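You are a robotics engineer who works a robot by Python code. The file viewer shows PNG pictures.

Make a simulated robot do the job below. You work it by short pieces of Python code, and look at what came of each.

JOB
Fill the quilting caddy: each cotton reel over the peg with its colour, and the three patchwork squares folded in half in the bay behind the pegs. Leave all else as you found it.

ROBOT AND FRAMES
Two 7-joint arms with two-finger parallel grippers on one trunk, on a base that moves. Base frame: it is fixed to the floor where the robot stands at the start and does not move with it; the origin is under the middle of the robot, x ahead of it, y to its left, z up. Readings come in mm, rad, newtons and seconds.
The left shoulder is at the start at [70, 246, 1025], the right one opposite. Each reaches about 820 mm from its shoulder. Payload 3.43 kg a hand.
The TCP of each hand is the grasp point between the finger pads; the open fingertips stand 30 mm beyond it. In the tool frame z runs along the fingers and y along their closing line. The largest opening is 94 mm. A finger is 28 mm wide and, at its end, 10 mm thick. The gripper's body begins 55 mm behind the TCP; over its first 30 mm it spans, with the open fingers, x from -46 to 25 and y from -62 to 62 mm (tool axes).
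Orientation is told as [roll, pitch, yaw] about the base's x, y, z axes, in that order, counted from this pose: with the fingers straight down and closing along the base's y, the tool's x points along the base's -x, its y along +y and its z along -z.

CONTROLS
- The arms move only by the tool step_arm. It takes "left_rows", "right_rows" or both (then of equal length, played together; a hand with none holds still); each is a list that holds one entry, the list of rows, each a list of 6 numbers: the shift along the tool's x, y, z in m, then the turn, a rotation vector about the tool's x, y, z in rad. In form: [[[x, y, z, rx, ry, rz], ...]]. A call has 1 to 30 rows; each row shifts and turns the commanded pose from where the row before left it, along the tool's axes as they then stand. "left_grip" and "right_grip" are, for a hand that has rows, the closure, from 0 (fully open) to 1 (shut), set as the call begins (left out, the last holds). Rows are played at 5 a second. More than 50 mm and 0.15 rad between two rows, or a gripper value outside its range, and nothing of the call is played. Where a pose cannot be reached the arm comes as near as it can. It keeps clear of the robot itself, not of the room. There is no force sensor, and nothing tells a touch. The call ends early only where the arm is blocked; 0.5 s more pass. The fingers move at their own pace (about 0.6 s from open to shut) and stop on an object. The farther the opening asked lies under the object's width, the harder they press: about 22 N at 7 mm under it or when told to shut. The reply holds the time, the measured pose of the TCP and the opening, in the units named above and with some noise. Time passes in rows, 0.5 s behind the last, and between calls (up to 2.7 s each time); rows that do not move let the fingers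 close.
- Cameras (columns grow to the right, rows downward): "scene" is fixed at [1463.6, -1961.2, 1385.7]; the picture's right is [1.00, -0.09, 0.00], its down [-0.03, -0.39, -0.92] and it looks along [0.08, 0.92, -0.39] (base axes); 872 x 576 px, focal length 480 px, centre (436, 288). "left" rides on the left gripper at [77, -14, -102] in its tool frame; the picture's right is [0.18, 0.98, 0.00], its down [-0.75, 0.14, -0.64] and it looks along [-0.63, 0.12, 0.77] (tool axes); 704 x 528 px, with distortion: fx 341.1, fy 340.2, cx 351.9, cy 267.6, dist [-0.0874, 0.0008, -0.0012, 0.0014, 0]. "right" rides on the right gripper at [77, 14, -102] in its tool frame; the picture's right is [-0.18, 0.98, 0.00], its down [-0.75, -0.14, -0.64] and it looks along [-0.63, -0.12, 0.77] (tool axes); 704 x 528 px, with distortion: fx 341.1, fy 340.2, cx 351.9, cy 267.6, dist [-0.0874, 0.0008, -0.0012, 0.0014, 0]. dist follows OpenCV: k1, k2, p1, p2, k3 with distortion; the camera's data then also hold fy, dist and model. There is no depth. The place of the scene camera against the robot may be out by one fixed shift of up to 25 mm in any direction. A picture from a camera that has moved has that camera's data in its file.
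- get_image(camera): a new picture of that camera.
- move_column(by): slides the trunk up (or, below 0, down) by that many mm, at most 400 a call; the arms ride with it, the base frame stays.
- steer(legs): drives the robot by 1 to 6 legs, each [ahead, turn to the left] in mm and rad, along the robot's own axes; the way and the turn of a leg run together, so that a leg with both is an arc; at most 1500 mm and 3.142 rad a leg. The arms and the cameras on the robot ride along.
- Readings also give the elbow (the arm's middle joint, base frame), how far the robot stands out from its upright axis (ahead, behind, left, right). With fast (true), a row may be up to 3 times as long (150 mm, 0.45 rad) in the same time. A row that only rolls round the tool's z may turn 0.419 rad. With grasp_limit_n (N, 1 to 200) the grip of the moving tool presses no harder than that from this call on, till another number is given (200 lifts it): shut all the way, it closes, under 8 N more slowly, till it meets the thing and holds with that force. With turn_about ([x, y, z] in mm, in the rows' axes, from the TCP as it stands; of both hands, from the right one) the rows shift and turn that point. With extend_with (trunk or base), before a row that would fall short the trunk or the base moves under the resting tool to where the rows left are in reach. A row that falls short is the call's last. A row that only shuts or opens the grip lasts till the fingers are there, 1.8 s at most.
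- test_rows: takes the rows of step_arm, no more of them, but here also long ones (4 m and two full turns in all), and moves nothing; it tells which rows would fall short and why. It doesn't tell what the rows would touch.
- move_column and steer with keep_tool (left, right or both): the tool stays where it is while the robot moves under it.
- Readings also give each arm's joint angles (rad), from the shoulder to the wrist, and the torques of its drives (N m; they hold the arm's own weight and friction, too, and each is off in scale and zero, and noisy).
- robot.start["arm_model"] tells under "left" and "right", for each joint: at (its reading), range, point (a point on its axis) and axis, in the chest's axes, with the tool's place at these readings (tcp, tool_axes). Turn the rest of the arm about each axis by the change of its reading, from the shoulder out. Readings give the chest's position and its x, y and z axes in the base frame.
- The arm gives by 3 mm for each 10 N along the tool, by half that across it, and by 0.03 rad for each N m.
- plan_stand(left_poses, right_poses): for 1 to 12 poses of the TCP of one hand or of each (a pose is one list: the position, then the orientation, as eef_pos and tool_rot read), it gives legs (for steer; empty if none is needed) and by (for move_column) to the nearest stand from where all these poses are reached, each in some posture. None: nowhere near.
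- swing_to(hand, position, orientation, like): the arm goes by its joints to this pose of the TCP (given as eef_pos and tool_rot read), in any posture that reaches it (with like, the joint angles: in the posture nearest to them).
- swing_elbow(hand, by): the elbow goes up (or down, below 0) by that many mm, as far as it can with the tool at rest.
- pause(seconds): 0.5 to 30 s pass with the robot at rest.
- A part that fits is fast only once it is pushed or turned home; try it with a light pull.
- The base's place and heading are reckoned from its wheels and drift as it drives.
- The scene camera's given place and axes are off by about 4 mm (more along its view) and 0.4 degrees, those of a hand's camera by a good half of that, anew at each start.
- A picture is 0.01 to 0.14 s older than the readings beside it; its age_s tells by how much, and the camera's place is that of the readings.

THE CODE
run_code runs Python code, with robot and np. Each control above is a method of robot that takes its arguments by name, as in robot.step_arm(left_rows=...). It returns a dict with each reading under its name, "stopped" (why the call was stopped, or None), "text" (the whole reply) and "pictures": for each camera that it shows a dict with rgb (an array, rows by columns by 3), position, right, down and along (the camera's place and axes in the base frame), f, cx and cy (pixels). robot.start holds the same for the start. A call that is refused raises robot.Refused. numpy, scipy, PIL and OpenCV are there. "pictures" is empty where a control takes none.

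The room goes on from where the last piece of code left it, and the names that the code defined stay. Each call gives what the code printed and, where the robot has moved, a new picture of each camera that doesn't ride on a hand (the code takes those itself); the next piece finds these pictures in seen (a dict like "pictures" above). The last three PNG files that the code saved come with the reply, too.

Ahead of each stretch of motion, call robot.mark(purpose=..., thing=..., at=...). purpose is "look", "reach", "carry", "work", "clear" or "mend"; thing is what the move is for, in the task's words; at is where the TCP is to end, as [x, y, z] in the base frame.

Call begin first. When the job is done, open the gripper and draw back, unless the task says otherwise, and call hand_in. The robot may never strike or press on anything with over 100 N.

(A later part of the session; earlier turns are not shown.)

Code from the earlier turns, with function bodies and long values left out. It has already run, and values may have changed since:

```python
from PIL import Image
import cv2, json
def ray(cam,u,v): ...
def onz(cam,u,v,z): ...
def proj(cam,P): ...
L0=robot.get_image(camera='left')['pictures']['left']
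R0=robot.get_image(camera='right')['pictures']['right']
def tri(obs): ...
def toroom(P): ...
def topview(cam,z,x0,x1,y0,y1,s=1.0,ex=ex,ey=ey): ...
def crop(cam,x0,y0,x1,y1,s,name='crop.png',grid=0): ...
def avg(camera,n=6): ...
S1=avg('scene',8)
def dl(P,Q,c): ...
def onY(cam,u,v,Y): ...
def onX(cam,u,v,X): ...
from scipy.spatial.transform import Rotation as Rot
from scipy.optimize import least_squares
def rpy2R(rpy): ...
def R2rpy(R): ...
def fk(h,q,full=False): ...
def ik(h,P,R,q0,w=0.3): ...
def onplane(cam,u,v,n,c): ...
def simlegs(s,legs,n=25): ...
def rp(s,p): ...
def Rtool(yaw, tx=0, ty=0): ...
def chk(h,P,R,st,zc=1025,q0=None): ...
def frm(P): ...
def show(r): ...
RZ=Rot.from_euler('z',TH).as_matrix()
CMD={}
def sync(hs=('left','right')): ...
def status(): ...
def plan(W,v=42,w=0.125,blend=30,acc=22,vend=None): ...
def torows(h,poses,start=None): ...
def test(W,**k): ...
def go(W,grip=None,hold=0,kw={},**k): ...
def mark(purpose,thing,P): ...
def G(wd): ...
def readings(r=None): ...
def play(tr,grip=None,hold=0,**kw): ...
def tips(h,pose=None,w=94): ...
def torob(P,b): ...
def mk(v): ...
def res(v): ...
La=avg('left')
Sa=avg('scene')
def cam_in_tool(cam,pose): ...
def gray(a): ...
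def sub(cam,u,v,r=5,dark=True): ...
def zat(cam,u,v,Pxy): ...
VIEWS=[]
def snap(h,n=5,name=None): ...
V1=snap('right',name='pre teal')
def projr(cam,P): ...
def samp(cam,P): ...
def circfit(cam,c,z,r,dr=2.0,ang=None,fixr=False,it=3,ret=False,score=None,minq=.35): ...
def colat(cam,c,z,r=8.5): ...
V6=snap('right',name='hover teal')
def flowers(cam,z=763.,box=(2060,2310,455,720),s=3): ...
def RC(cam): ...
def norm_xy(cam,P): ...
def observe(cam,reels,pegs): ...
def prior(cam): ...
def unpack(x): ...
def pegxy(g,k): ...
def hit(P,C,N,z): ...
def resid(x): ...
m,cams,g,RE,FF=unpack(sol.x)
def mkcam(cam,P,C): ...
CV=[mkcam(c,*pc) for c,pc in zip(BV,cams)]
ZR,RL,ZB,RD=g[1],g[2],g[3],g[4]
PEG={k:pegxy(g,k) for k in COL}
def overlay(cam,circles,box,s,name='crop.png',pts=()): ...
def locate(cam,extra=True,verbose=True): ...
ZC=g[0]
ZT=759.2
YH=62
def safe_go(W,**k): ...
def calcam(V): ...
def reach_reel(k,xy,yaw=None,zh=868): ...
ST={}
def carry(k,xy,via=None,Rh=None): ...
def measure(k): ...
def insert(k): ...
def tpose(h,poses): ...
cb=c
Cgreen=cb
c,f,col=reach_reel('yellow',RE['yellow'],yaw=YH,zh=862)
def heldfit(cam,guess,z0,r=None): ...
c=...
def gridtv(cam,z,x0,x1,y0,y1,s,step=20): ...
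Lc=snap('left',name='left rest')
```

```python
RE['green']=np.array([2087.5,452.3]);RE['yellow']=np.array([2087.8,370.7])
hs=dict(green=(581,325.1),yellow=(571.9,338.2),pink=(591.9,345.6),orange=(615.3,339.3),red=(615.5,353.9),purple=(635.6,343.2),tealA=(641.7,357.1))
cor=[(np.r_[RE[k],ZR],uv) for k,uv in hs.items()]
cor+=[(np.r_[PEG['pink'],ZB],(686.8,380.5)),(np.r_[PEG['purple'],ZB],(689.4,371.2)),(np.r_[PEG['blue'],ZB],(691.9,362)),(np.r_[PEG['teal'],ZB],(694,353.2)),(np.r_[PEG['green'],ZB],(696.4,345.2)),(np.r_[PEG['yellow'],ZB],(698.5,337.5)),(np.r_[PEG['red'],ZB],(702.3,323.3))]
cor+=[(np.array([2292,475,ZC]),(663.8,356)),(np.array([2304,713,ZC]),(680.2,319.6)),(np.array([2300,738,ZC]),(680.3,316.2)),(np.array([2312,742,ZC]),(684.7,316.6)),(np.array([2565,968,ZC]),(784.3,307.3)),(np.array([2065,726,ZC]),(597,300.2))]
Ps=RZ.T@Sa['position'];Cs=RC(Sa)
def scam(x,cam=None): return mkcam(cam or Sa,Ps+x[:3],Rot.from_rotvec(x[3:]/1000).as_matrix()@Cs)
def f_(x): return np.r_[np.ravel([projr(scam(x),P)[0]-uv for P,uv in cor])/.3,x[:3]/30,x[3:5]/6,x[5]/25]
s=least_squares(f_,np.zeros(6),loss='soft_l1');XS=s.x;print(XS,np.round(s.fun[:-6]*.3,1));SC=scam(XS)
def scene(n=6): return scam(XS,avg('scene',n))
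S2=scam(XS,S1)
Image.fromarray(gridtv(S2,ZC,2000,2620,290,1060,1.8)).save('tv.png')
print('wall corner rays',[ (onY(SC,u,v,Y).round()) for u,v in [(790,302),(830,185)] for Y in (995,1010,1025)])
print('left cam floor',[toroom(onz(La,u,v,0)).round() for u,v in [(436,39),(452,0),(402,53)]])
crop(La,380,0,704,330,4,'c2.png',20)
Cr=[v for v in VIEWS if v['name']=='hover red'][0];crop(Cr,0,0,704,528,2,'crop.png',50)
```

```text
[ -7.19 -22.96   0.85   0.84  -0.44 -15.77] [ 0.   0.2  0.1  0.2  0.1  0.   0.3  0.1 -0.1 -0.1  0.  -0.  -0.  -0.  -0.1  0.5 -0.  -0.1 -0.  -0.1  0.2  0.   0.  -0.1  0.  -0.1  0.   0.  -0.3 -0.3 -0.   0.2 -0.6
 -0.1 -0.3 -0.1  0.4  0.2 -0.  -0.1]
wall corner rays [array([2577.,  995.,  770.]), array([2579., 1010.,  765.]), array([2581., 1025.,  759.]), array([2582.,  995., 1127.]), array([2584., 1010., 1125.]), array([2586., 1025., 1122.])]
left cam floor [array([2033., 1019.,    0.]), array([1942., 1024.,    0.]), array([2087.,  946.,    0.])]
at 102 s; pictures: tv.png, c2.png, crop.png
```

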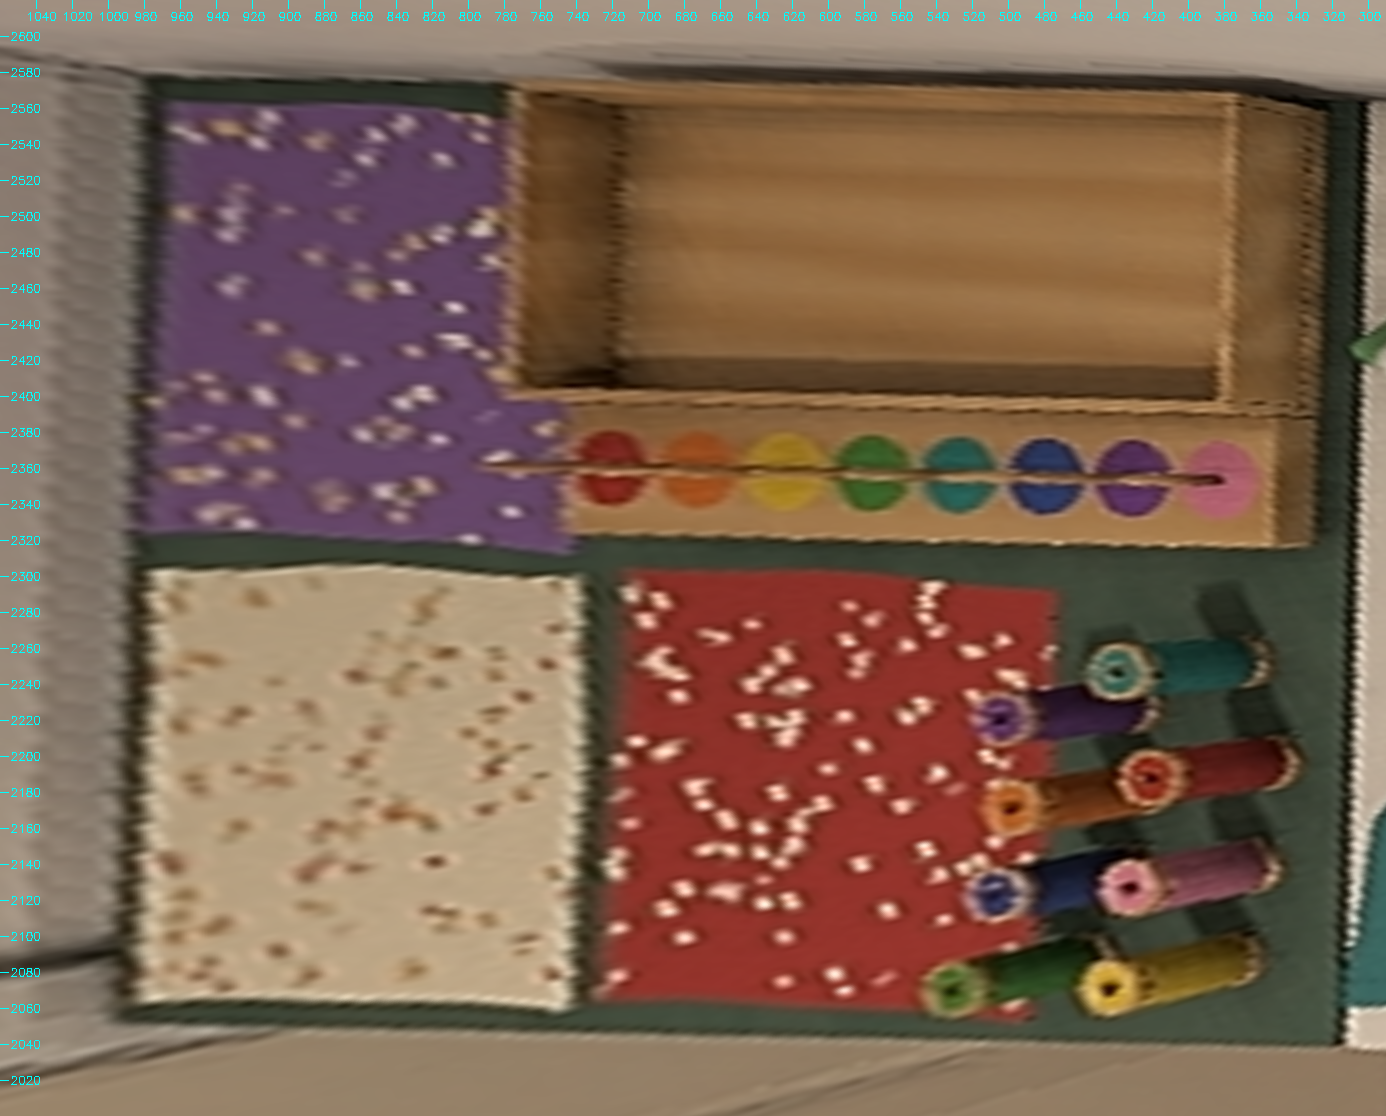

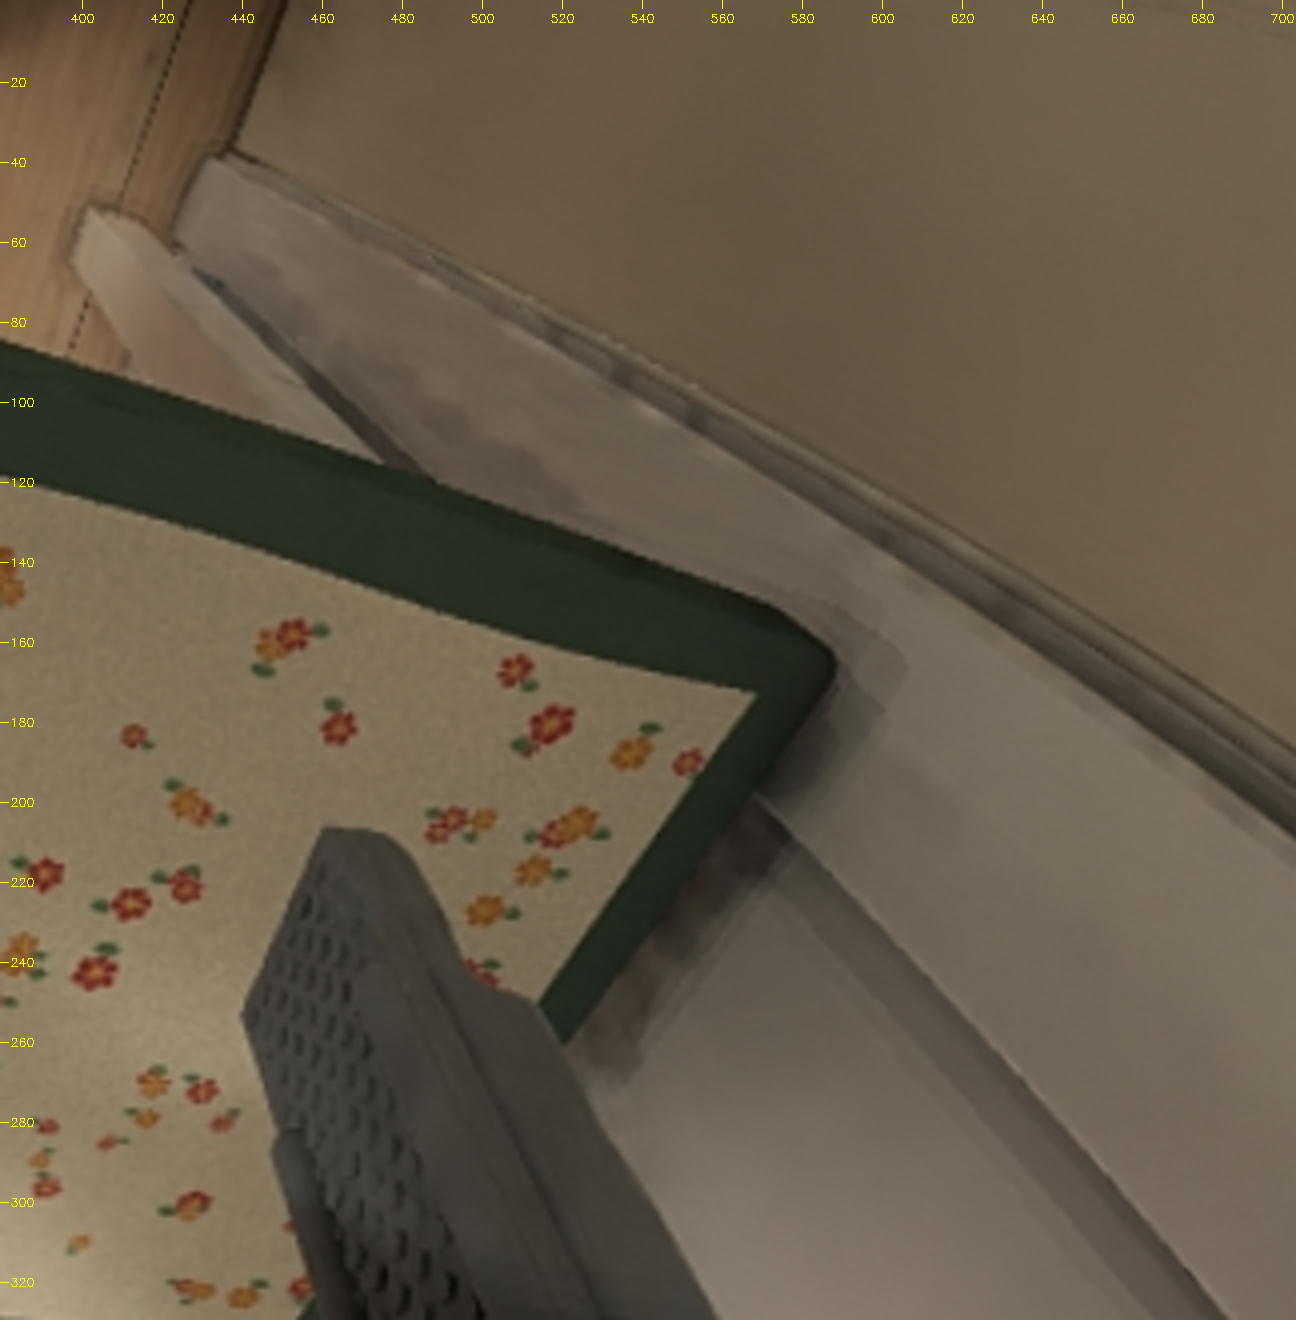

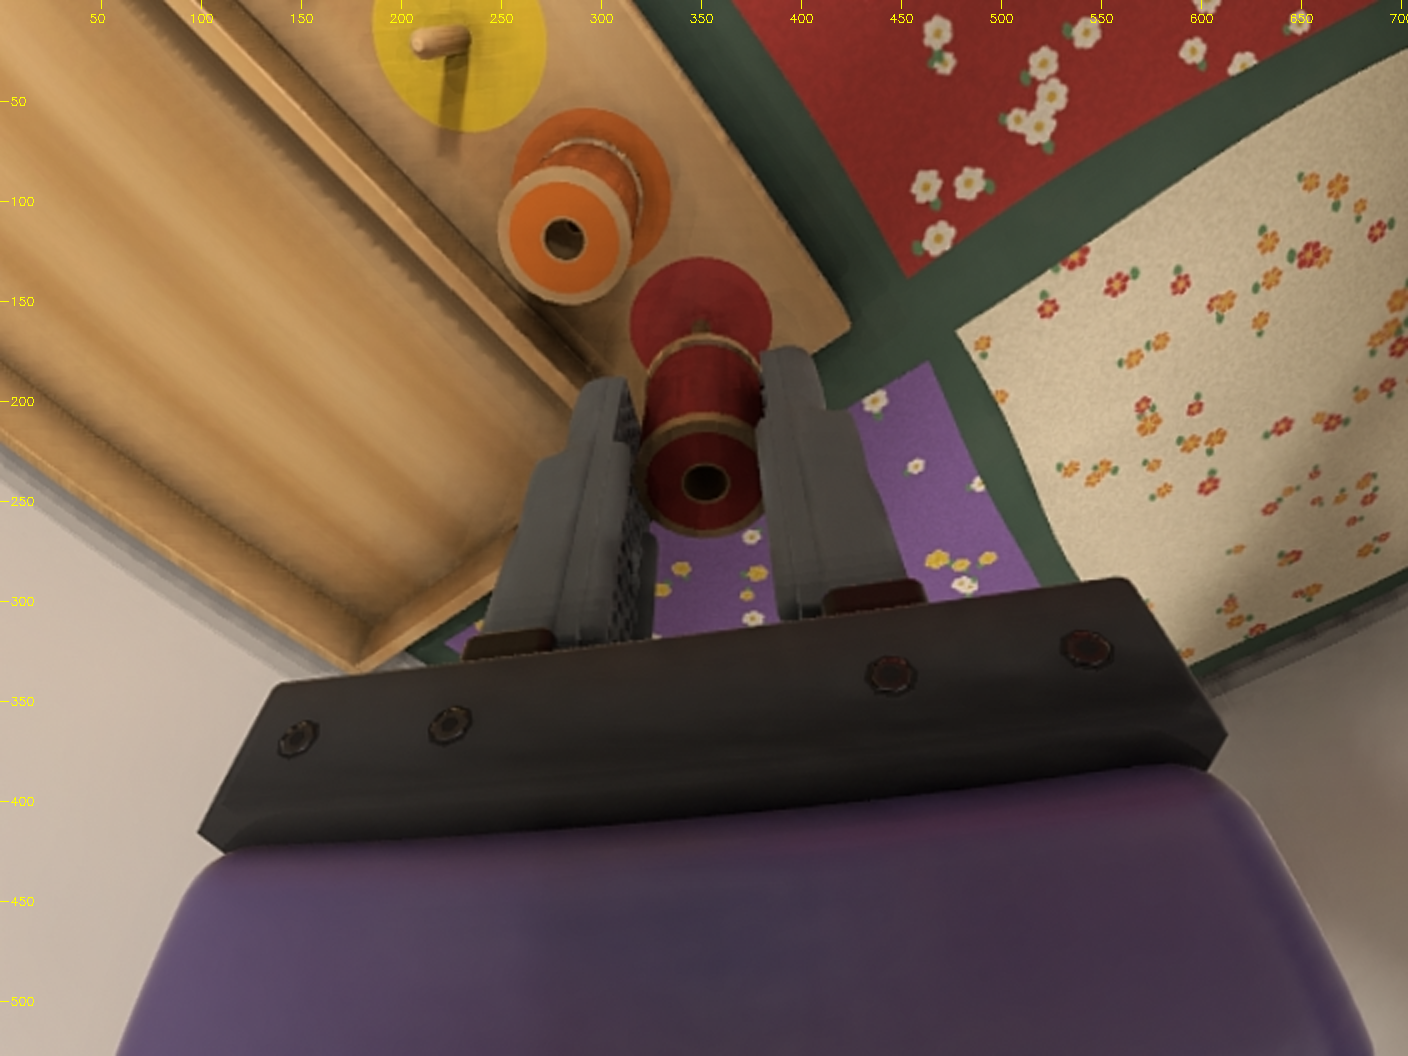

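```python
def tile(items,s=10,r=16,name='crop.png'):
    out=[]
    for cam,u,v in items:
        x0,y0=int(u)-r,int(v)-r;a=cv2.resize(cam['rgb'][y0:y0+2*r,x0:x0+2*r],None,fx=s,fy=s,interpolation=cv2.INTER_CUBIC)
        a=np.clip(a.astype(float)*1.4,0,255).astype(np.uint8)
        for x in range(x0,x0+2*r):
            if x%5==0: cv2.line(a,(int((x-x0+.5)*s),0),(int((x-x0+.5)*s),6),(255,255,0),1)
            if x%10==0: cv2.putText(a,str(x),(int((x-x0+.5)*s)-12,18),0,.4,(255,255,0),1)
        for y in range(y0,y0+2*r):
            if y%5==0: cv2.line(a,(0,int((y-y0+.5)*s)),(6,int((y-y0+.5)*s)),(255,255,0),1)
            if y%10==0: cv2.putText(a,str(y),(8,int((y-y0+.5)*s)+4),0,.4,(255,255,0),1)
        out.append(a)
    n=(len(out)+1)//2;rows=[np.hstack(out[:n]),np.hstack(out[n:]+[np.zeros_like(out[0])]*(2*n-len(out)))]
    Image.fromarray(np.vstack(rows)).save(name)
tile([(R0,238,202),(V1,289,192),(V6,311,189),(R0,461,164),(V1,405,171),(V6,381,175)],s=12)
crop(CV[5],0,0,330,350,4,'c2.png',20)
```

```text
at 102 s; pictures: crop.png, c2.png
```

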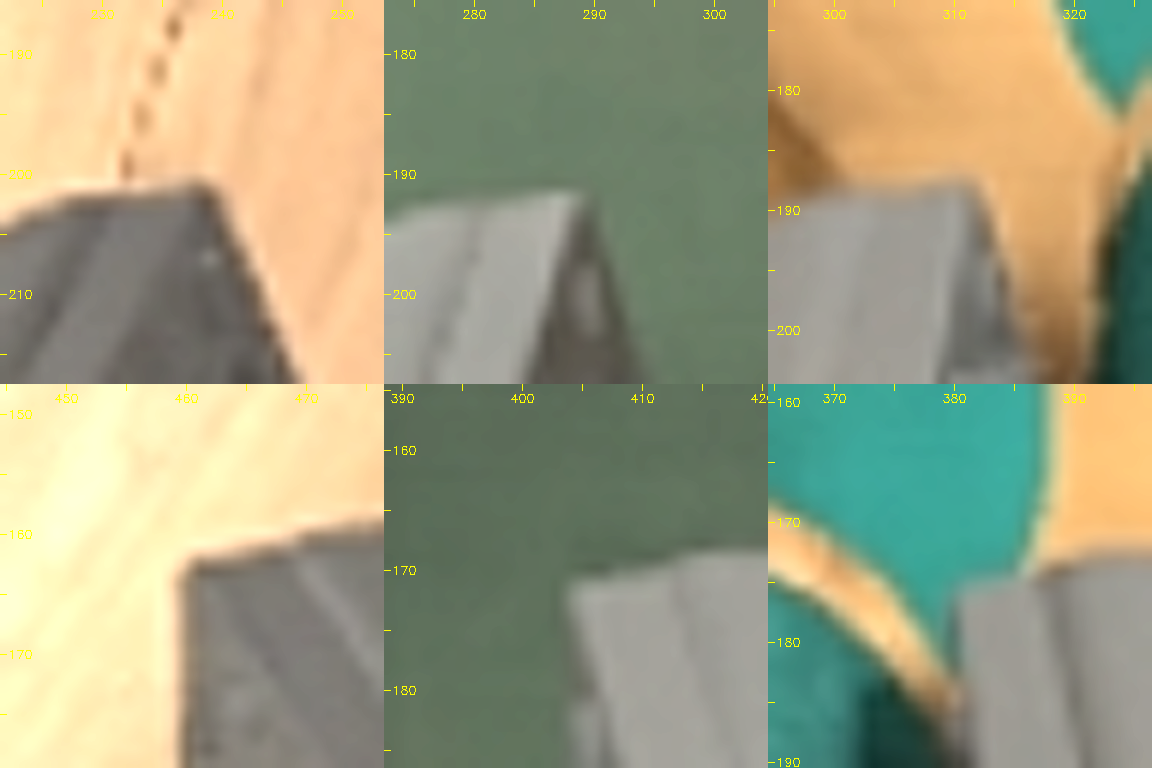

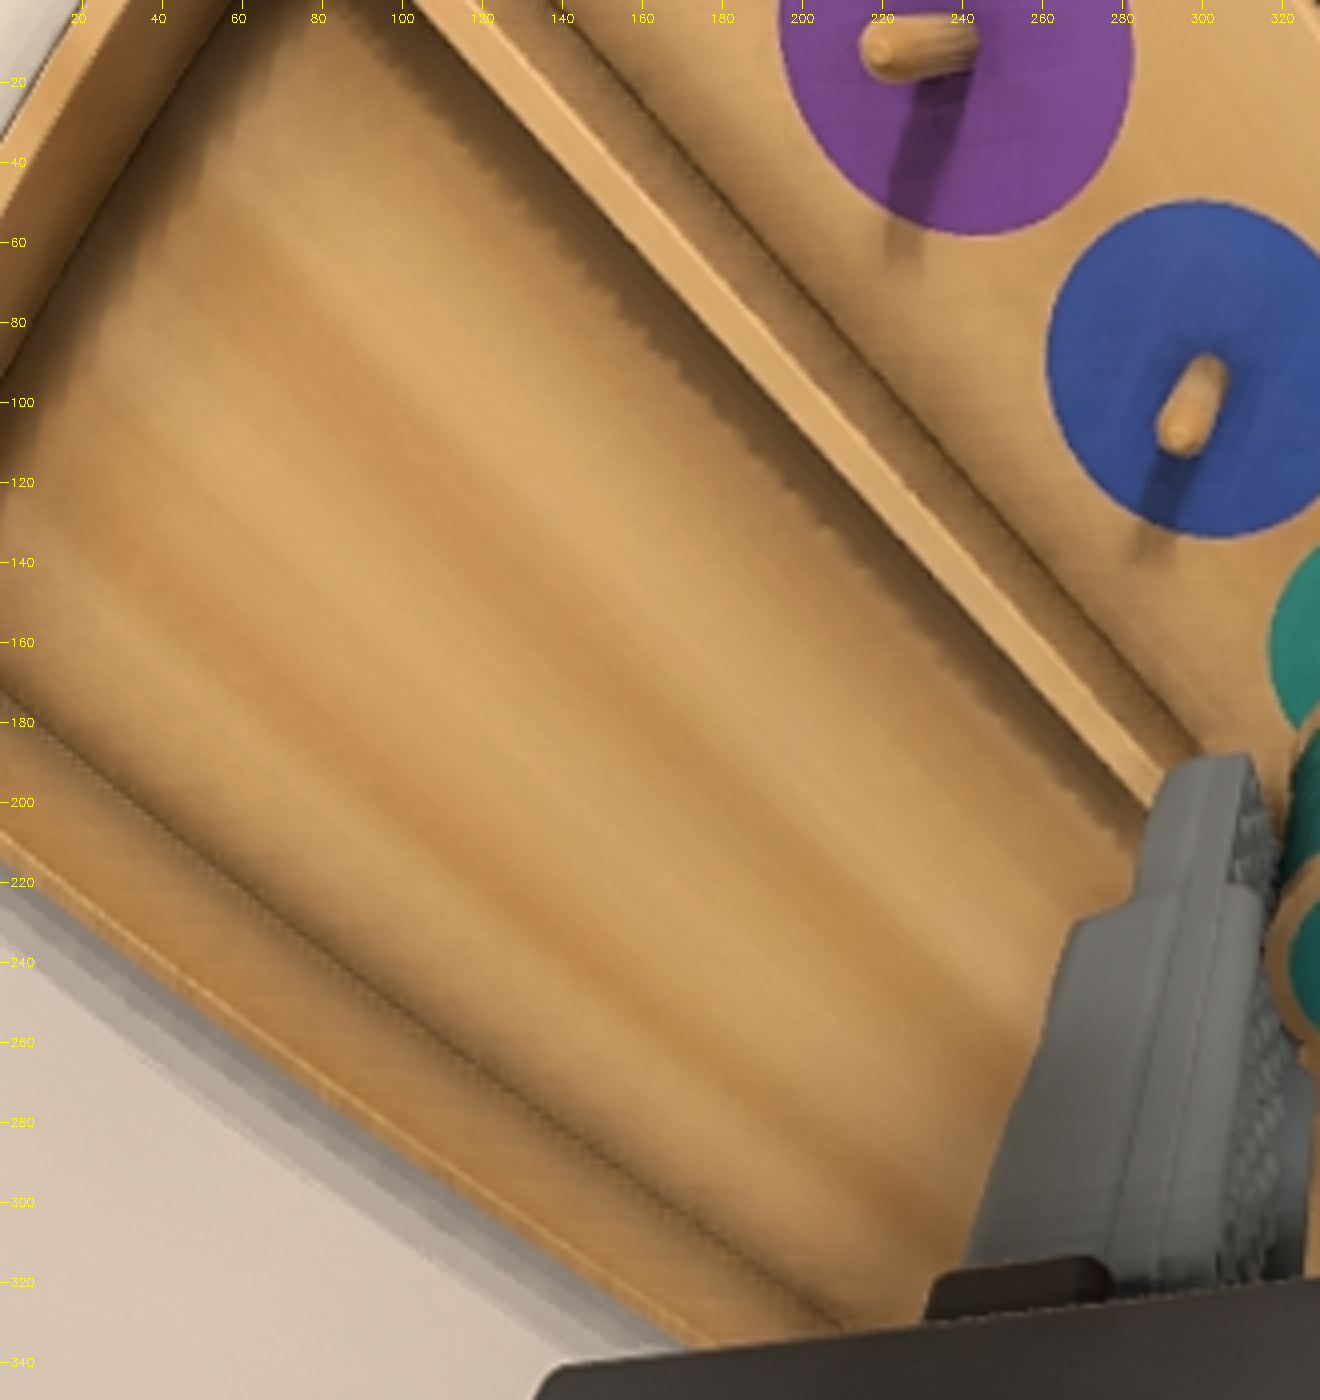

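```python
def tipfit(cam,obs):
    def n(u,v):
        o,d=ray(cam,u,v);return np.c_[cam['right'],cam['down'],cam['along']].T@d
    Cm=cam['read'][1].T@RC(cam)
    def f(x):
        out=[]
        for w,s_,u,v in obs:
            p=Cm.T@np.array([x[0],x[1]+s_*(w/2+x[3]),x[2]]);d=n(u,v);out+=list(341*(p[:2]/p[2]-d[:2]/d[2]))
        return out
    s=least_squares(f,[-63,-14,132,0]);return s.x,np.round(s.fun,1)
print('right tip corner from camera (tool axes), pad recess',tipfit(CV[1],[(94,-1,238.9,200.6),(94,1,459.6,162.6),(47.6,-1,289.3,191.2),(47.6,1,403.8,171.1),(27.3,-1,311.5,187.3),(27.3,1,380.1,175.2)]))
c6=CV[5]
print('near wall foot',toroom(onz(c6,220,93,ZB)))
Xw=toroom(onz(c6,220,93,ZB))[0];top=onX(c6,220,116,Xw);print('near wall top',top,toroom(onz(c6,220,129,top[2])))
ft=toroom(onz(c6,100,285,top[2]));fi=toroom(onz(c6,100,282,top[2]));print('far wall top',fi,toroom(onz(c6,100,288,top[2])),'foot',onX(c6,100,256,fi[0]))
for z in (762,765,768): print(z,toroom(onz(c6,100,256,z)),toroom(onz(c6,30,37,z)),toroom(onz(CV[0],372,287,z)))
print('end wall top inner',toroom(onz(c6,20,21,top[2])))
cr=locate(Cr);print('left end',toroom(onz(cr,178,333,top[2])),toroom(onz(cr,188,311,765)),toroom(onz(cr,425,162,ZB)))
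for nm,cam,u,v in [('red FL',cr,454,138),('cream FR',cr,478,165),('purple NR',cr,464,180),('purple FR',cr,222,321),('red FR',c6,428,61.5),('red NR',Cgreen,408,226),('cream NL',Lc,568.5,172.5),('cream NR',Lc,258.5,79),('red NL',Lc,233,80)]: print(nm,toroom(onz(cam,u,v,ZC)))
```

```text
right tip corner from camera (tool axes), pad recess (array([-62.76, -13.95, 134.32,   1.17]), array([ 0.4,  0. ,  0.1, -0.5, -0.4,  0.2,  0.1,  0.2,  0. , -0. , -0.3,  0.1]))
near wall foot [2388.67  419.77  777.47]
near wall top [2388.67  427.8   797.21] [2393.49  432.1   797.21]
far wall top [2545.91  448.6   797.21] [2551.76  451.62  797.21] foot [2545.91  437.49  778.49]
762 [2566.33  438.38  762.  ] [2457.69  324.3   762.  ] [2540.95  336.31  762.  ]
765 [2562.61  438.22  765.  ] [2455.55  325.8   765.  ] [2538.11  336.38  765.  ]
768 [2558.9   438.06  768.  ] [2453.42  327.29  768.  ] [2535.28  336.45  768.  ]
end wall top inner [2430.5   333.05  797.21]
locate [('yellow', 55), ('orange', 65), ('red', 60)] 4 fl; d [ 0.11  0.29  0.72 -0.04 -0.34  1.01] rms 0.33
left end [2550.39  696.11  797.21] [2560.38  699.03  765.  ] [2324.6   707.25  777.47]
red FL [2303.61  713.16  759.73]
cream FR [2299.69  738.55  759.73]
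purple NR [2311.96  742.42  759.73]
purple FR [2552.74  729.45  759.73]
red FR [2292.41  475.1   759.73]
red NR [2076.06  487.5   759.73]
cream NL [2066.37  981.31  759.73]
cream NR [2063.03  743.56  759.73]
red NL [2067.37  727.2   759.73]
at 102 s; pictures: none, as the robot has not moved
```

```python
def vw(n): return [v for v in VIEWS if v['name']==n][-1]
cpk=locate(vw('hover pink'),verbose=False);cpu=locate(vw('hover purple'),verbose=False);cor_=locate(vw('hover orange'),verbose=False)
FR=np.array([2553,329,770.]);FLc=np.array([2559,698,770.])
it=[]
for cam,P in ((CV[0],FR),(cpk,FR),(cpu,FR),(cr,FLc),(cor_,FLc),(S2,FLc)):
    uv=projr(cam,P)[0];print(uv);it.append((cam,max(uv[0],26),uv[1]))
tile(it,s=9,r=26)
```

```text
[368.67 295.13]
[142.9  288.26]
[ 91.03 252.08]
[185.9  313.84]
[226.59 340.92]
[788.43 341.81]
at 102 s; pictures: crop.png
```

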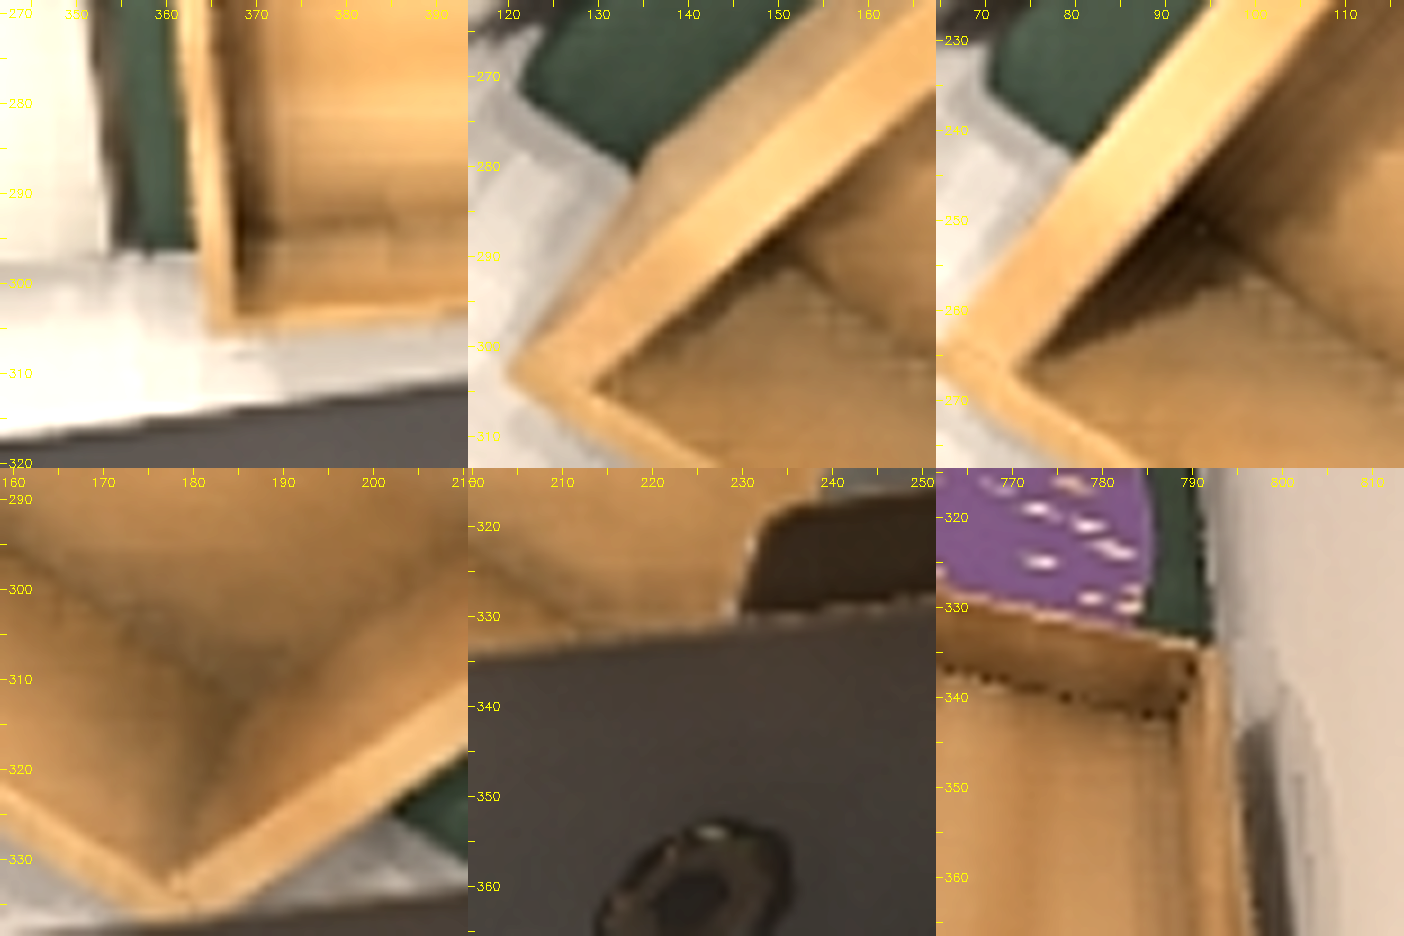

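```python
for nm,ob in dict(rimFRin=[(CV[0],368,303.5),(cpk,129.5,304.3),(cpu,73.2,266.2)],rimFRout=[(CV[0],364.5,306),(cpk,119.5,303.3)],rimFLin=[(cr,178,332),(S2,790.3,335)],floorFL=[(cr,185,311.5),(S2,788,342.3)]).items():
    P,e=tri(ob);print(nm,toroom(P),np.round(e,1).tolist())
print('outer foot',toroom(onz(cpk,135,279,ZT)))
for X in (2549,2552,2555): print(X,onX(cpk,160,295,X),onX(cpu,105,258,X),onX(CV[0],380,293.8,X))
```

```text
rimFRin [2554.22  326.78  789.13] [[-0.1, -0.2], [-0.4, -0.2], [0.3, 0.7]]
rimFRout [2558.17  320.62  790.78] [[0.2, -0.2], [-0.8, 0.1]]
rimFLin [2558.41  698.28  790.06] [[0.2, -0.6], [0.1, -0.1]]
floorFL [2558.07  696.08  769.14] [[-0.0, -0.0], [-0.1, 0.0]]
outer foot [2562.08  320.94  759.2 ]
2549 [2549.    342.71  769.44] [2549.    339.36  770.32] [2549.    349.6   773.02]
2552 [2552.    343.36  767.02] [2552.    339.4   767.89] [2552.    349.62  769.98]
2555 [2555.    344.01  764.61] [2555.    339.44  765.45] [2555.    349.64  766.94]
at 102 s; pictures: none, as the robot has not moved
```

```python
def simpath(W,st=None,zc=None,q0=None,every=2,verbose=True,start=None,**k):
    o=readings();st=o['base'] if st is None else st;zc=o['zc'] if zc is None else zc
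    old=dict(CMD)
    if start: CMD.update(start)
    tr=plan(W,**k);CMD.update(old);out={}
    for h in tr:
        q=o[h+'_q'] if q0 is None else q0[h];els=[];emax=0
        for i,(P,R) in enumerate(tr[h]):
            q,e,el=chk(h,P,R,st,zc,q);els.append(el);emax=max(emax,e)
            if verbose and (i%every==0 or i==len(tr[h])-1): print(h,P.round(),q,e,el)
        els=np.array(els);print(h,len(tr[h]),'rows; elbow Y range',els[:,1].min(),els[:,1].max(),'max err',emax,'end q',q);out[h]=q
    return out
YC=89.1
PL=np.array([2184.4,947,830]);PR_=np.array([2181.7,766,830])
Pr0,Rr0=CMD['right'];Pl0,Rl0=CMD['left']
W={'left':[(Pl0+(PL-Pl0)*.2+[0,0,10],Rtool(22)),(PL,Rtool(YC))],'right':[(np.r_[Pr0[:2],880],Rr0),(PR_,Rtool(YC))]}
qq=simpath(W,v=[28,42],w=.14,blend=14,every=3)
test(W,v=[28,42],w=.14,blend=14)
```

```text
left [2085.  817.  899.] [ 2.67 -0.01  0.24  2.36 -0.21 -0.39  0.69] 0.0 [1958.  868. 1396.]
left [2111.  851.  888.] [ 2.6  -0.    0.12  2.28 -0.08 -0.39  0.84] 0.0 [1975.  875. 1384.]
left [2139.  888.  865.] [ 2.48  0.01  0.01  2.15  0.05 -0.39  1.  ] 0.0 [2001.  884. 1361.]
left [2168.  925.  843.] [ 2.36  0.03 -0.08  2.    0.2  -0.42  1.19] 0.0 [2025.  894. 1335.]
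left [2184.  947.  830.] [ 2.29  0.04 -0.13  1.9   0.29 -0.45  1.32] 0.0 [2037.  899. 1318.]
left 13 rows; elbow Y range 868.0 899.0 max err 0 end q [ 2.29  0.04 -0.13  1.9   0.29 -0.45  1.32]
right [2359.  587.  840.] [ 1.86 -0.13  0.39  0.99 -0.13 -1.1  -0.22] 0.0 [2113.  443. 1207.]
right [2337.  609.  874.] [ 1.99 -0.14  0.43  1.12 -0.13 -1.09 -0.2 ] 0.0 [2102.  448. 1241.]
right [2277.  670.  857.] [ 2.03 -0.26  0.49  1.25 -0.19 -0.98 -0.21] 0.0 [2087.  481. 1250.]
right [2217.  730.  840.] [ 2.03 -0.38  0.58  1.29 -0.27 -0.94 -0.18] 0.0 [2073.  515. 1244.]
right [2182.  766.  830.] [ 1.93 -0.38  0.73  1.27 -0.5  -1.   -0.04] 0.0 [2078.  519. 1223.]
right 13 rows; elbow Y range 440.0 519.0 max err 0 end q [ 1.93 -0.38  0.73  1.27 -0.5  -1.   -0.04]
13 rows; every row is in reach
at 102 s; pictures: scene
```

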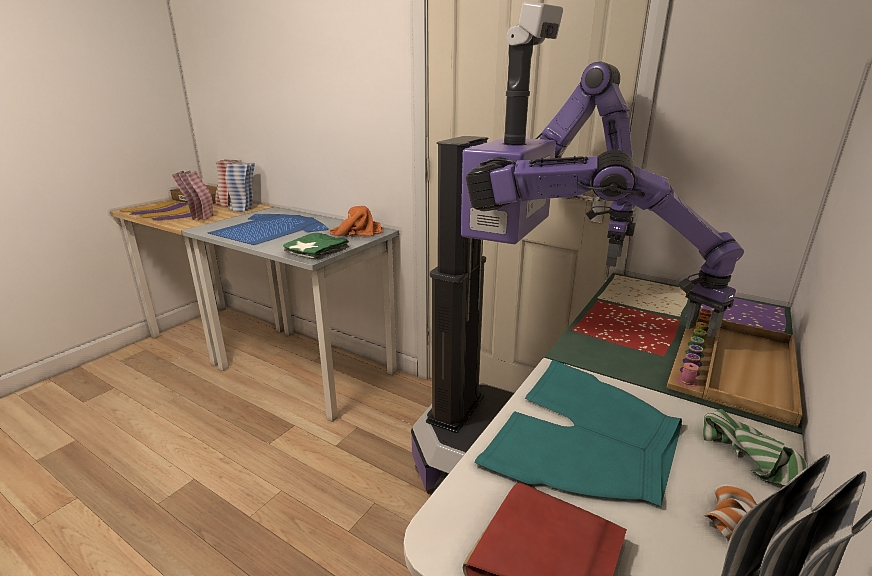

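```python
mark('reach','cream patchwork square',PR_-[0,0,40])
go(W,v=[28,42],w=.14,blend=14,grip={'left':G(46)});status()
L1=snap('left',name='pre cream');R1=snap('right',name='pre cream r')
Image.fromarray(np.hstack([L1['rgb'],R1['rgb']])).save('lr.png')
S=scene();crop(S,540,150,810,400,5,'crop.png')
tile([(L0,243,170),(L1,300,180),(L0,461,208),(L1,410,197)],s=12,name='c2.png')
```

```text
left: P [2185.55  947.66  830.3 ] rpy [-0.29 -0.17 89.12] w 46.2 elbow [2035.  897. 1321.] q [ 2.29  0.03 -0.13  1.9   0.31 -0.45  1.31] | err [1.15 0.66 0.3 ] rot [ 0.17 -0.29  0.02]
right: P [2182.11  764.89  831.9 ] rpy [-0.23  0.   89.01] w 46.2 elbow [2093.  498. 1204.] q [ 1.84 -0.28  0.86  1.28 -0.7  -1.11  0.09] | err [ 0.41 -1.11  1.9 ] rot [-0.   -0.23 -0.09]
base [1748.36  616.77] 3.93 zc 1150.4
at 106 s; pictures: scene, lr.png, crop.png, c2.png
```

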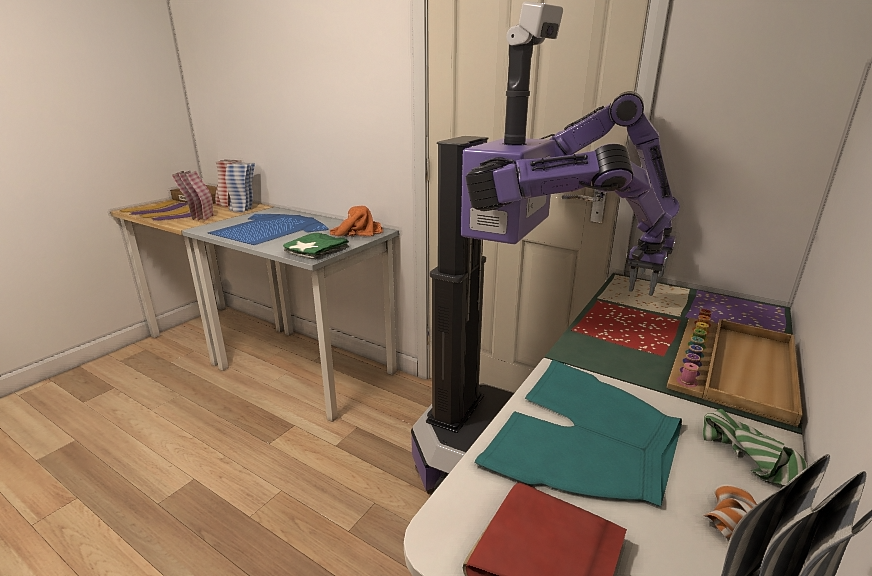

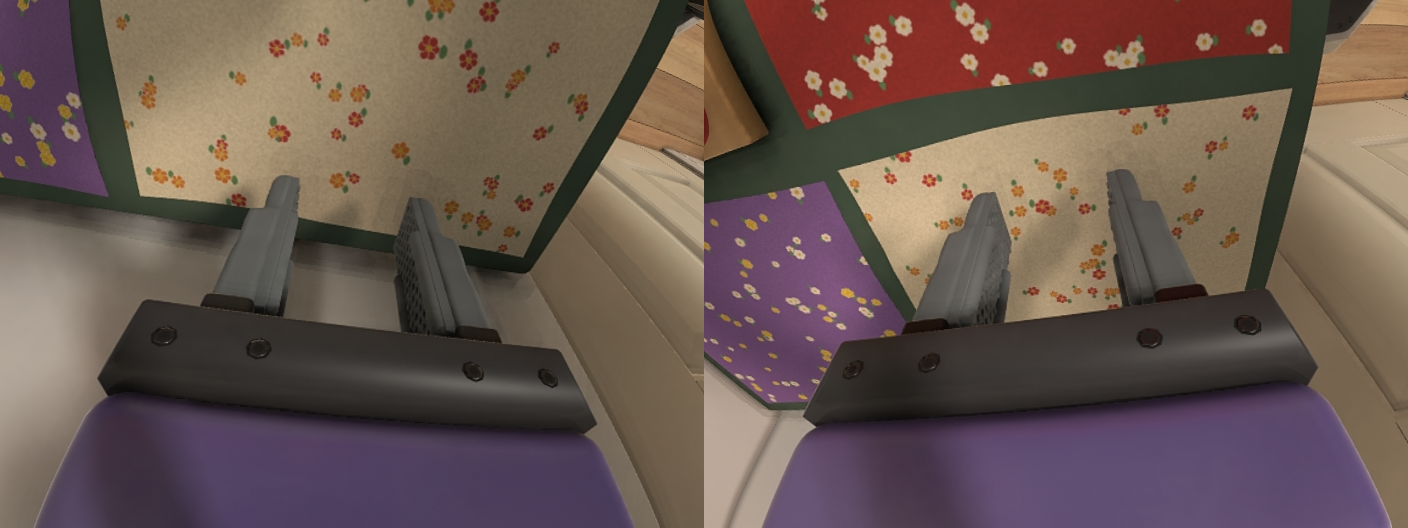

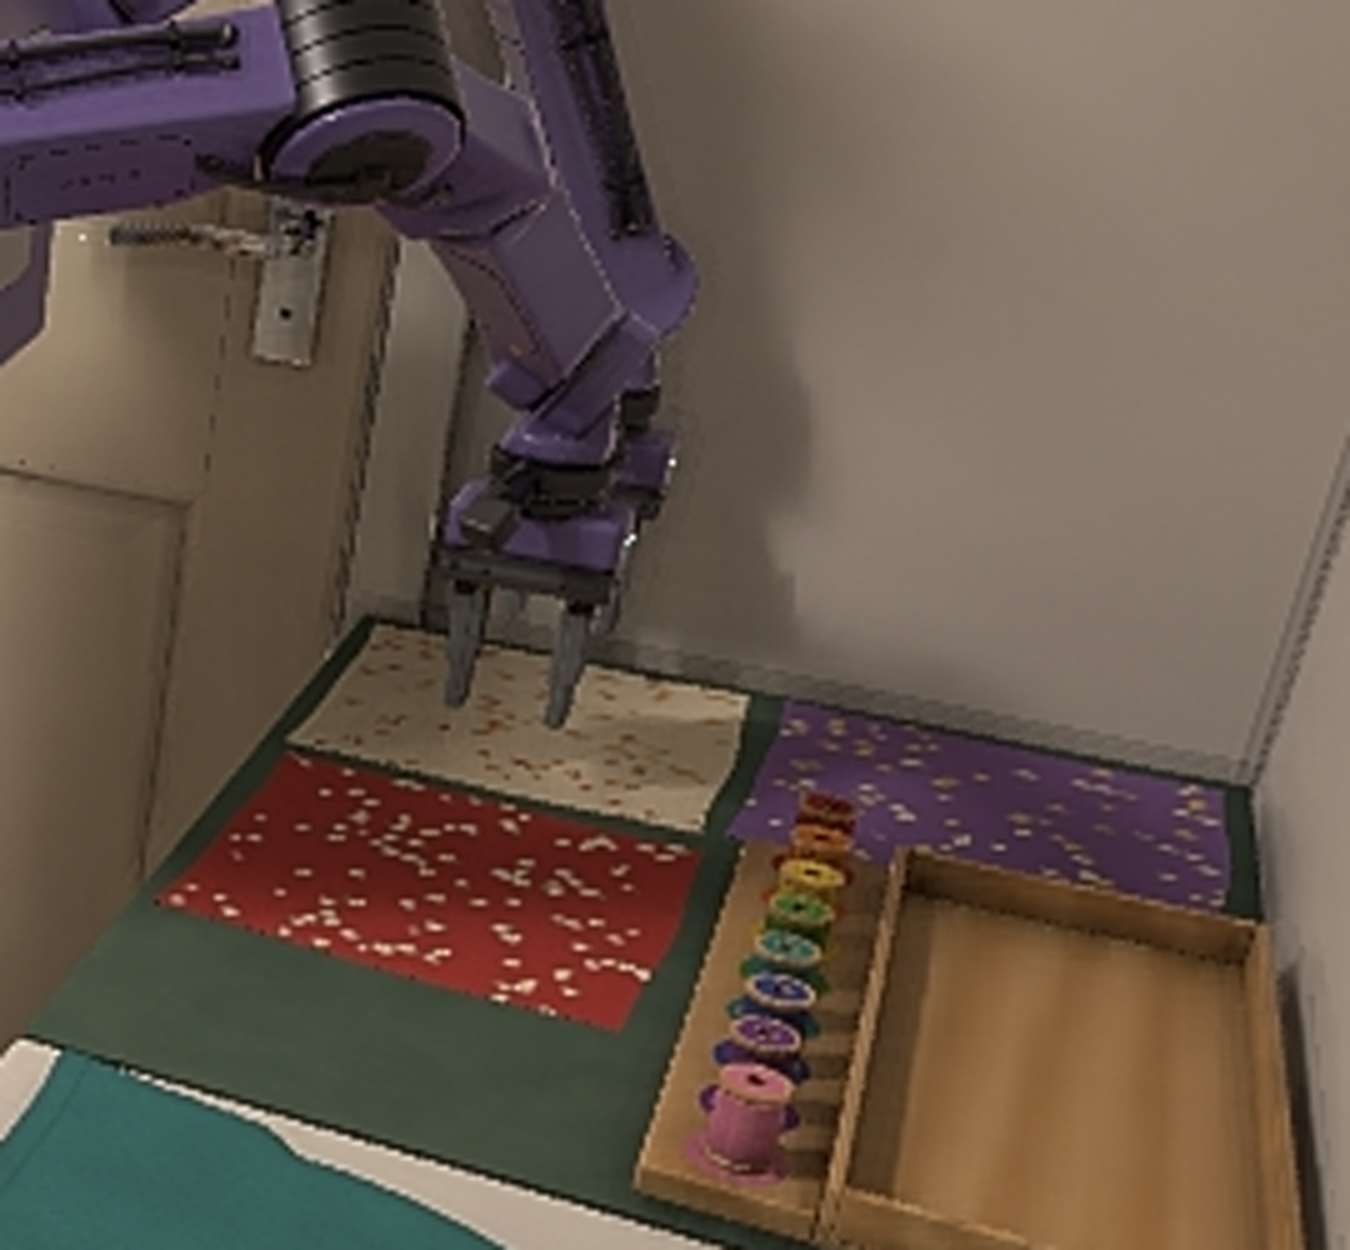

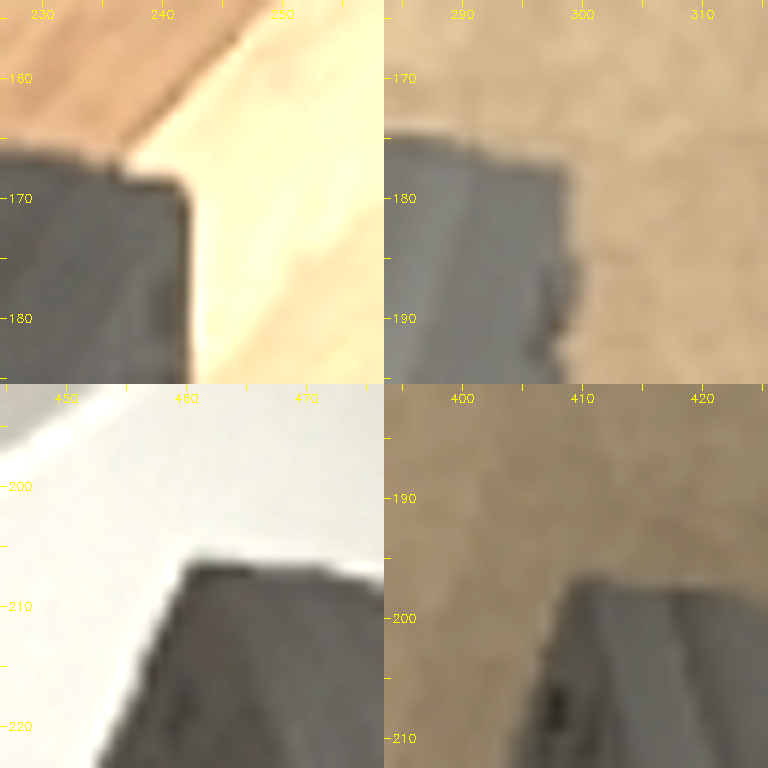

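```python
def handmask(cam):
    m=np.ones((528,704),np.uint8)*255
    if cam['hand']=='right': poly=[(60,528),(95,410),(125,330),(165,245),(205,195),(330,165),(480,150),(530,185),(625,280),(625,400),(704,528)]
    else: poly=[(20,528),(70,340),(85,280),(175,190),(215,155),(480,195),(525,245),(595,340),(605,430),(645,528)]
    cv2.fillPoly(m,[np.array(poly)],0);q=dict(cam);q['rgb']=np.dstack([m]*3);return q
def matchpts(cam,refs,box,z=None,s=3,hw=11,sr=7,step=12):
    z=z or ZC;x0,x1,y0,y1=box;A=gray(topview(cam,z,*box,s));MA=topview(handmask(cam),z,*box,s)[...,0]>250;out=[]
    for ref in refs:
        B=gray(topview(ref,z,*box,s));MB=topview(handmask(ref),z,*box,s)[...,0]>250
        H=hw*s;R_=(hw+sr)*s
        for i in range(R_,A.shape[0]-R_,step*s):
            for j in range(R_,A.shape[1]-R_,step*s):
                if not MA[i-H:i+H+1,j-H:j+H+1].all() or not MB[i-H:i+H+1,j-H:j+H+1].all(): continue
                T=A[i-H:i+H+1,j-H:j+H+1]
                ev=np.linalg.eigvalsh(np.cov(np.stack([cv2.Sobel(cv2.GaussianBlur(T,(0,0),2),cv2.CV_32F,1,0).ravel(),cv2.Sobel(cv2.GaussianBlur(T,(0,0),2),cv2.CV_32F,0,1).ravel()])))
                if ev[0]<8 or ev[0]<.25*ev[1]: continue
                mm=cv2.matchTemplate(B[i-R_:i+R_+1,j-R_:j+R_+1],T,cv2.TM_CCOEFF_NORMED);a,b=np.unravel_index(mm.argmax(),mm.shape)
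                if mm.max()<.7 or min(a,b)<1 or max(a,b)>mm.shape[0]-2: continue
                da=.5*(mm[a-1,b]-mm[a+1,b])/(mm[a-1,b]-2*mm[a,b]+mm[a+1,b]);db=.5*(mm[a,b-1]-mm[a,b+1])/(mm[a,b-1]-2*mm[a,b]+mm[a,b+1])
                out.append((norm_xy(cam,[x1-i/s,y1-j/s,z])[0],np.array([x1-(i+a+da-sr*s)/s,y1-(j+b+db-sr*s)/s])))
    return out
def relocate(cam,refs,box,sp=4.,sa=3.,z=None,**k):
    z=z or ZC;mp=matchpts(cam,refs,box,z=z,**k);N=np.array([a for a,b in mp]);E0=np.array([b for a,b in mp]);P=RZ.T@cam['position'];C=RC(cam)
    def f(x):
        E,t=hit(P+x[:3],Rot.from_rotvec(x[3:]/1000).as_matrix()@C,N,z);return np.r_[((E-E0)/.5).ravel(),x[:3]/sp,x[3:]/sa]
    s=least_squares(f,np.zeros(6),loss='soft_l1');print('relocate',len(mp),'pts; d',s.x,'rms',np.sqrt(np.mean(s.fun**2)).round(2))
    return mkcam(cam,P+s.x[:3],Rot.from_rotvec(s.x[3:]/1000).as_matrix()@C)
r1=locate(R1)
lc=relocate(Lc,[r1,cr,c6,CV[0],CV[3]],(2040,2330,480,1000),sa=5)
l1=relocate(L1,[r1,lc,cr],(2040,2400,720,1000),sa=5)
l1['read']=L1['read']
tl=tipfit(l1,[(93.9,-1,242.3,168.6),(93.9,1,459.9,206.2),(46.2,-1,298.7,177.5),(46.2,1,408.9,196.4)]);print('left tip',tl)
TIP={'right':np.array([-62.76-14,-13.95,134.32]),'left':np.r_[tl[0][0]-14,tl[0][1],tl[0][2]]}
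def tippos(c): return RZ.T@c['position']+c['read'][1]@TIP[c['hand']]
print('tips: left',tippos(l1),'cmd',CMD['left'][0],'right',tippos(r1),'cmd',CMD['right'][0])
print(cam_in_tool(l1,L1['read']),cam_in_tool(lc,Lc['read']))
for nm,cam,u,v in [('FL',l1,140.5,195.5),('NL',l1,523,257),('FR',r1,134,170),('NR',r1,588,88.5)]: print(nm,toroom(onz(cam,u,v,ZC)))
```

```text
locate [] 3 fl; d [0.09 0.34 0.05 0.01 0.01 0.14] rms 0.47
relocate 192 pts; d [-4.4  -0.43  0.2  -0.09 -3.25  0.83] rms 0.29
relocate 23 pts; d [-1.53 -3.76  0.92  0.03  1.34 -1.37] rms 0.19
left tip (array([-65.48,  14.02, 134.16,   1.07]), array([-0.2,  0.2, -0. , -0.7,  0.1,  0.3,  0.1,  0.1]))
tips: left [2183.93  947.07  798.63] cmd [2184.4  947.   830. ] right [2181.95  765.46  799.81] cmd [2181.7  766.   830. ]
(array([  80.19,  -12.25, -102.5 ]), array([[ 0.18, -0.75, -0.63],
       [ 0.98,  0.14,  0.12],
       [-0.  , -0.64,  0.77]])) (array([  78.78,  -14.41, -102.52]), array([[ 0.19, -0.75, -0.63],
       [ 0.98,  0.14,  0.12],
       [-0.  , -0.64,  0.76]]))
FL [2302.9   977.02  759.73]
NL [2062.66  981.84  759.73]
FR [2300.17  738.29  759.73]
NR [2059.41  743.38  759.73]
at 106 s; pictures: none, as the robot has not moved
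```

```python
PL=np.array([2183.8,947,789.5]);PR_=np.array([2180.6,766,789.5])
mark('reach','cream patchwork square',PR_)
tq0=readings()
go({'left':[(PL+[0,0,8],Rtool(YC)),(PL,Rtool(YC))],'right':[(PR_+[0,0,8],Rtool(YC)),(PR_,Rtool(YC))]},v=[18,5],blend=0);o=status()
print(tq0['left_tq'],o['left_tq'],tq0['right_tq'],o['right_tq'],sep='\n')
L2=snap('left',name='touch cream');R2=snap('right',name='touch cream r')
def lcal(V):
    P,R=V['read'];return mkcam(V,.5*(P+R@np.array([79.5,-13.3,-102.5]))+.5*(RZ.T@V['position']+R@np.array([3.6,0.4,-.5])),RC(V))
l2=relocate(lcal(L2),[l1,lc,r1],(2040,2400,720,1000),sp=2.5);r2=relocate(calcam(R2),[r1,lc,cr],(2040,2400,620,900),sp=2.5)
print('tips: left',tippos(l2),'right',tippos(r2))
Image.fromarray(np.hstack([L2['rgb'],R2['rgb']])).save('lr.png')
```

```text
left: P [2185.41  947.68  790.6 ] rpy [-0.17 -0.17 89.12] w 46.2 elbow [2054.  903. 1287.] q [ 2.16  0.05 -0.12  1.83  0.3  -0.39  1.28] | err [1.61 0.68 1.1 ] rot [ 0.17 -0.17  0.02]
right: P [2179.68  767.44  790.9 ] rpy [-0.06  0.06 89.18] w 46.2 elbow [2098.  499. 1169.] q [ 1.71 -0.29  0.85  1.21 -0.81 -1.1   0.1 ] | err [-0.92  1.44  1.4 ] rot [-0.06 -0.06  0.08]
base [1748.36  616.77] 3.93 zc 1151.3
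[16.72 -2.28 -1.92 -4.41 -0.23  0.07  0.11]
[13.74 -2.2  -1.55 -4.31 -0.1   0.07  0.25]
[14.29  1.99  3.5  -3.64 -0.09  0.1  -0.03]
[13.48  0.86  3.63 -3.55 -0.08  0.08 -0.02]
relocate 67 pts; d [-1.6   0.01  0.24  0.4   1.76  0.76] rms 0.1
relocate 107 pts; d [-0.06 -0.23  0.22  0.69  3.21 -0.82] rms 0.18
tips: left [2183.45  947.05  759.52] right [2179.35  765.26  759.56]
at 107 s; pictures: scene, lr.png
```

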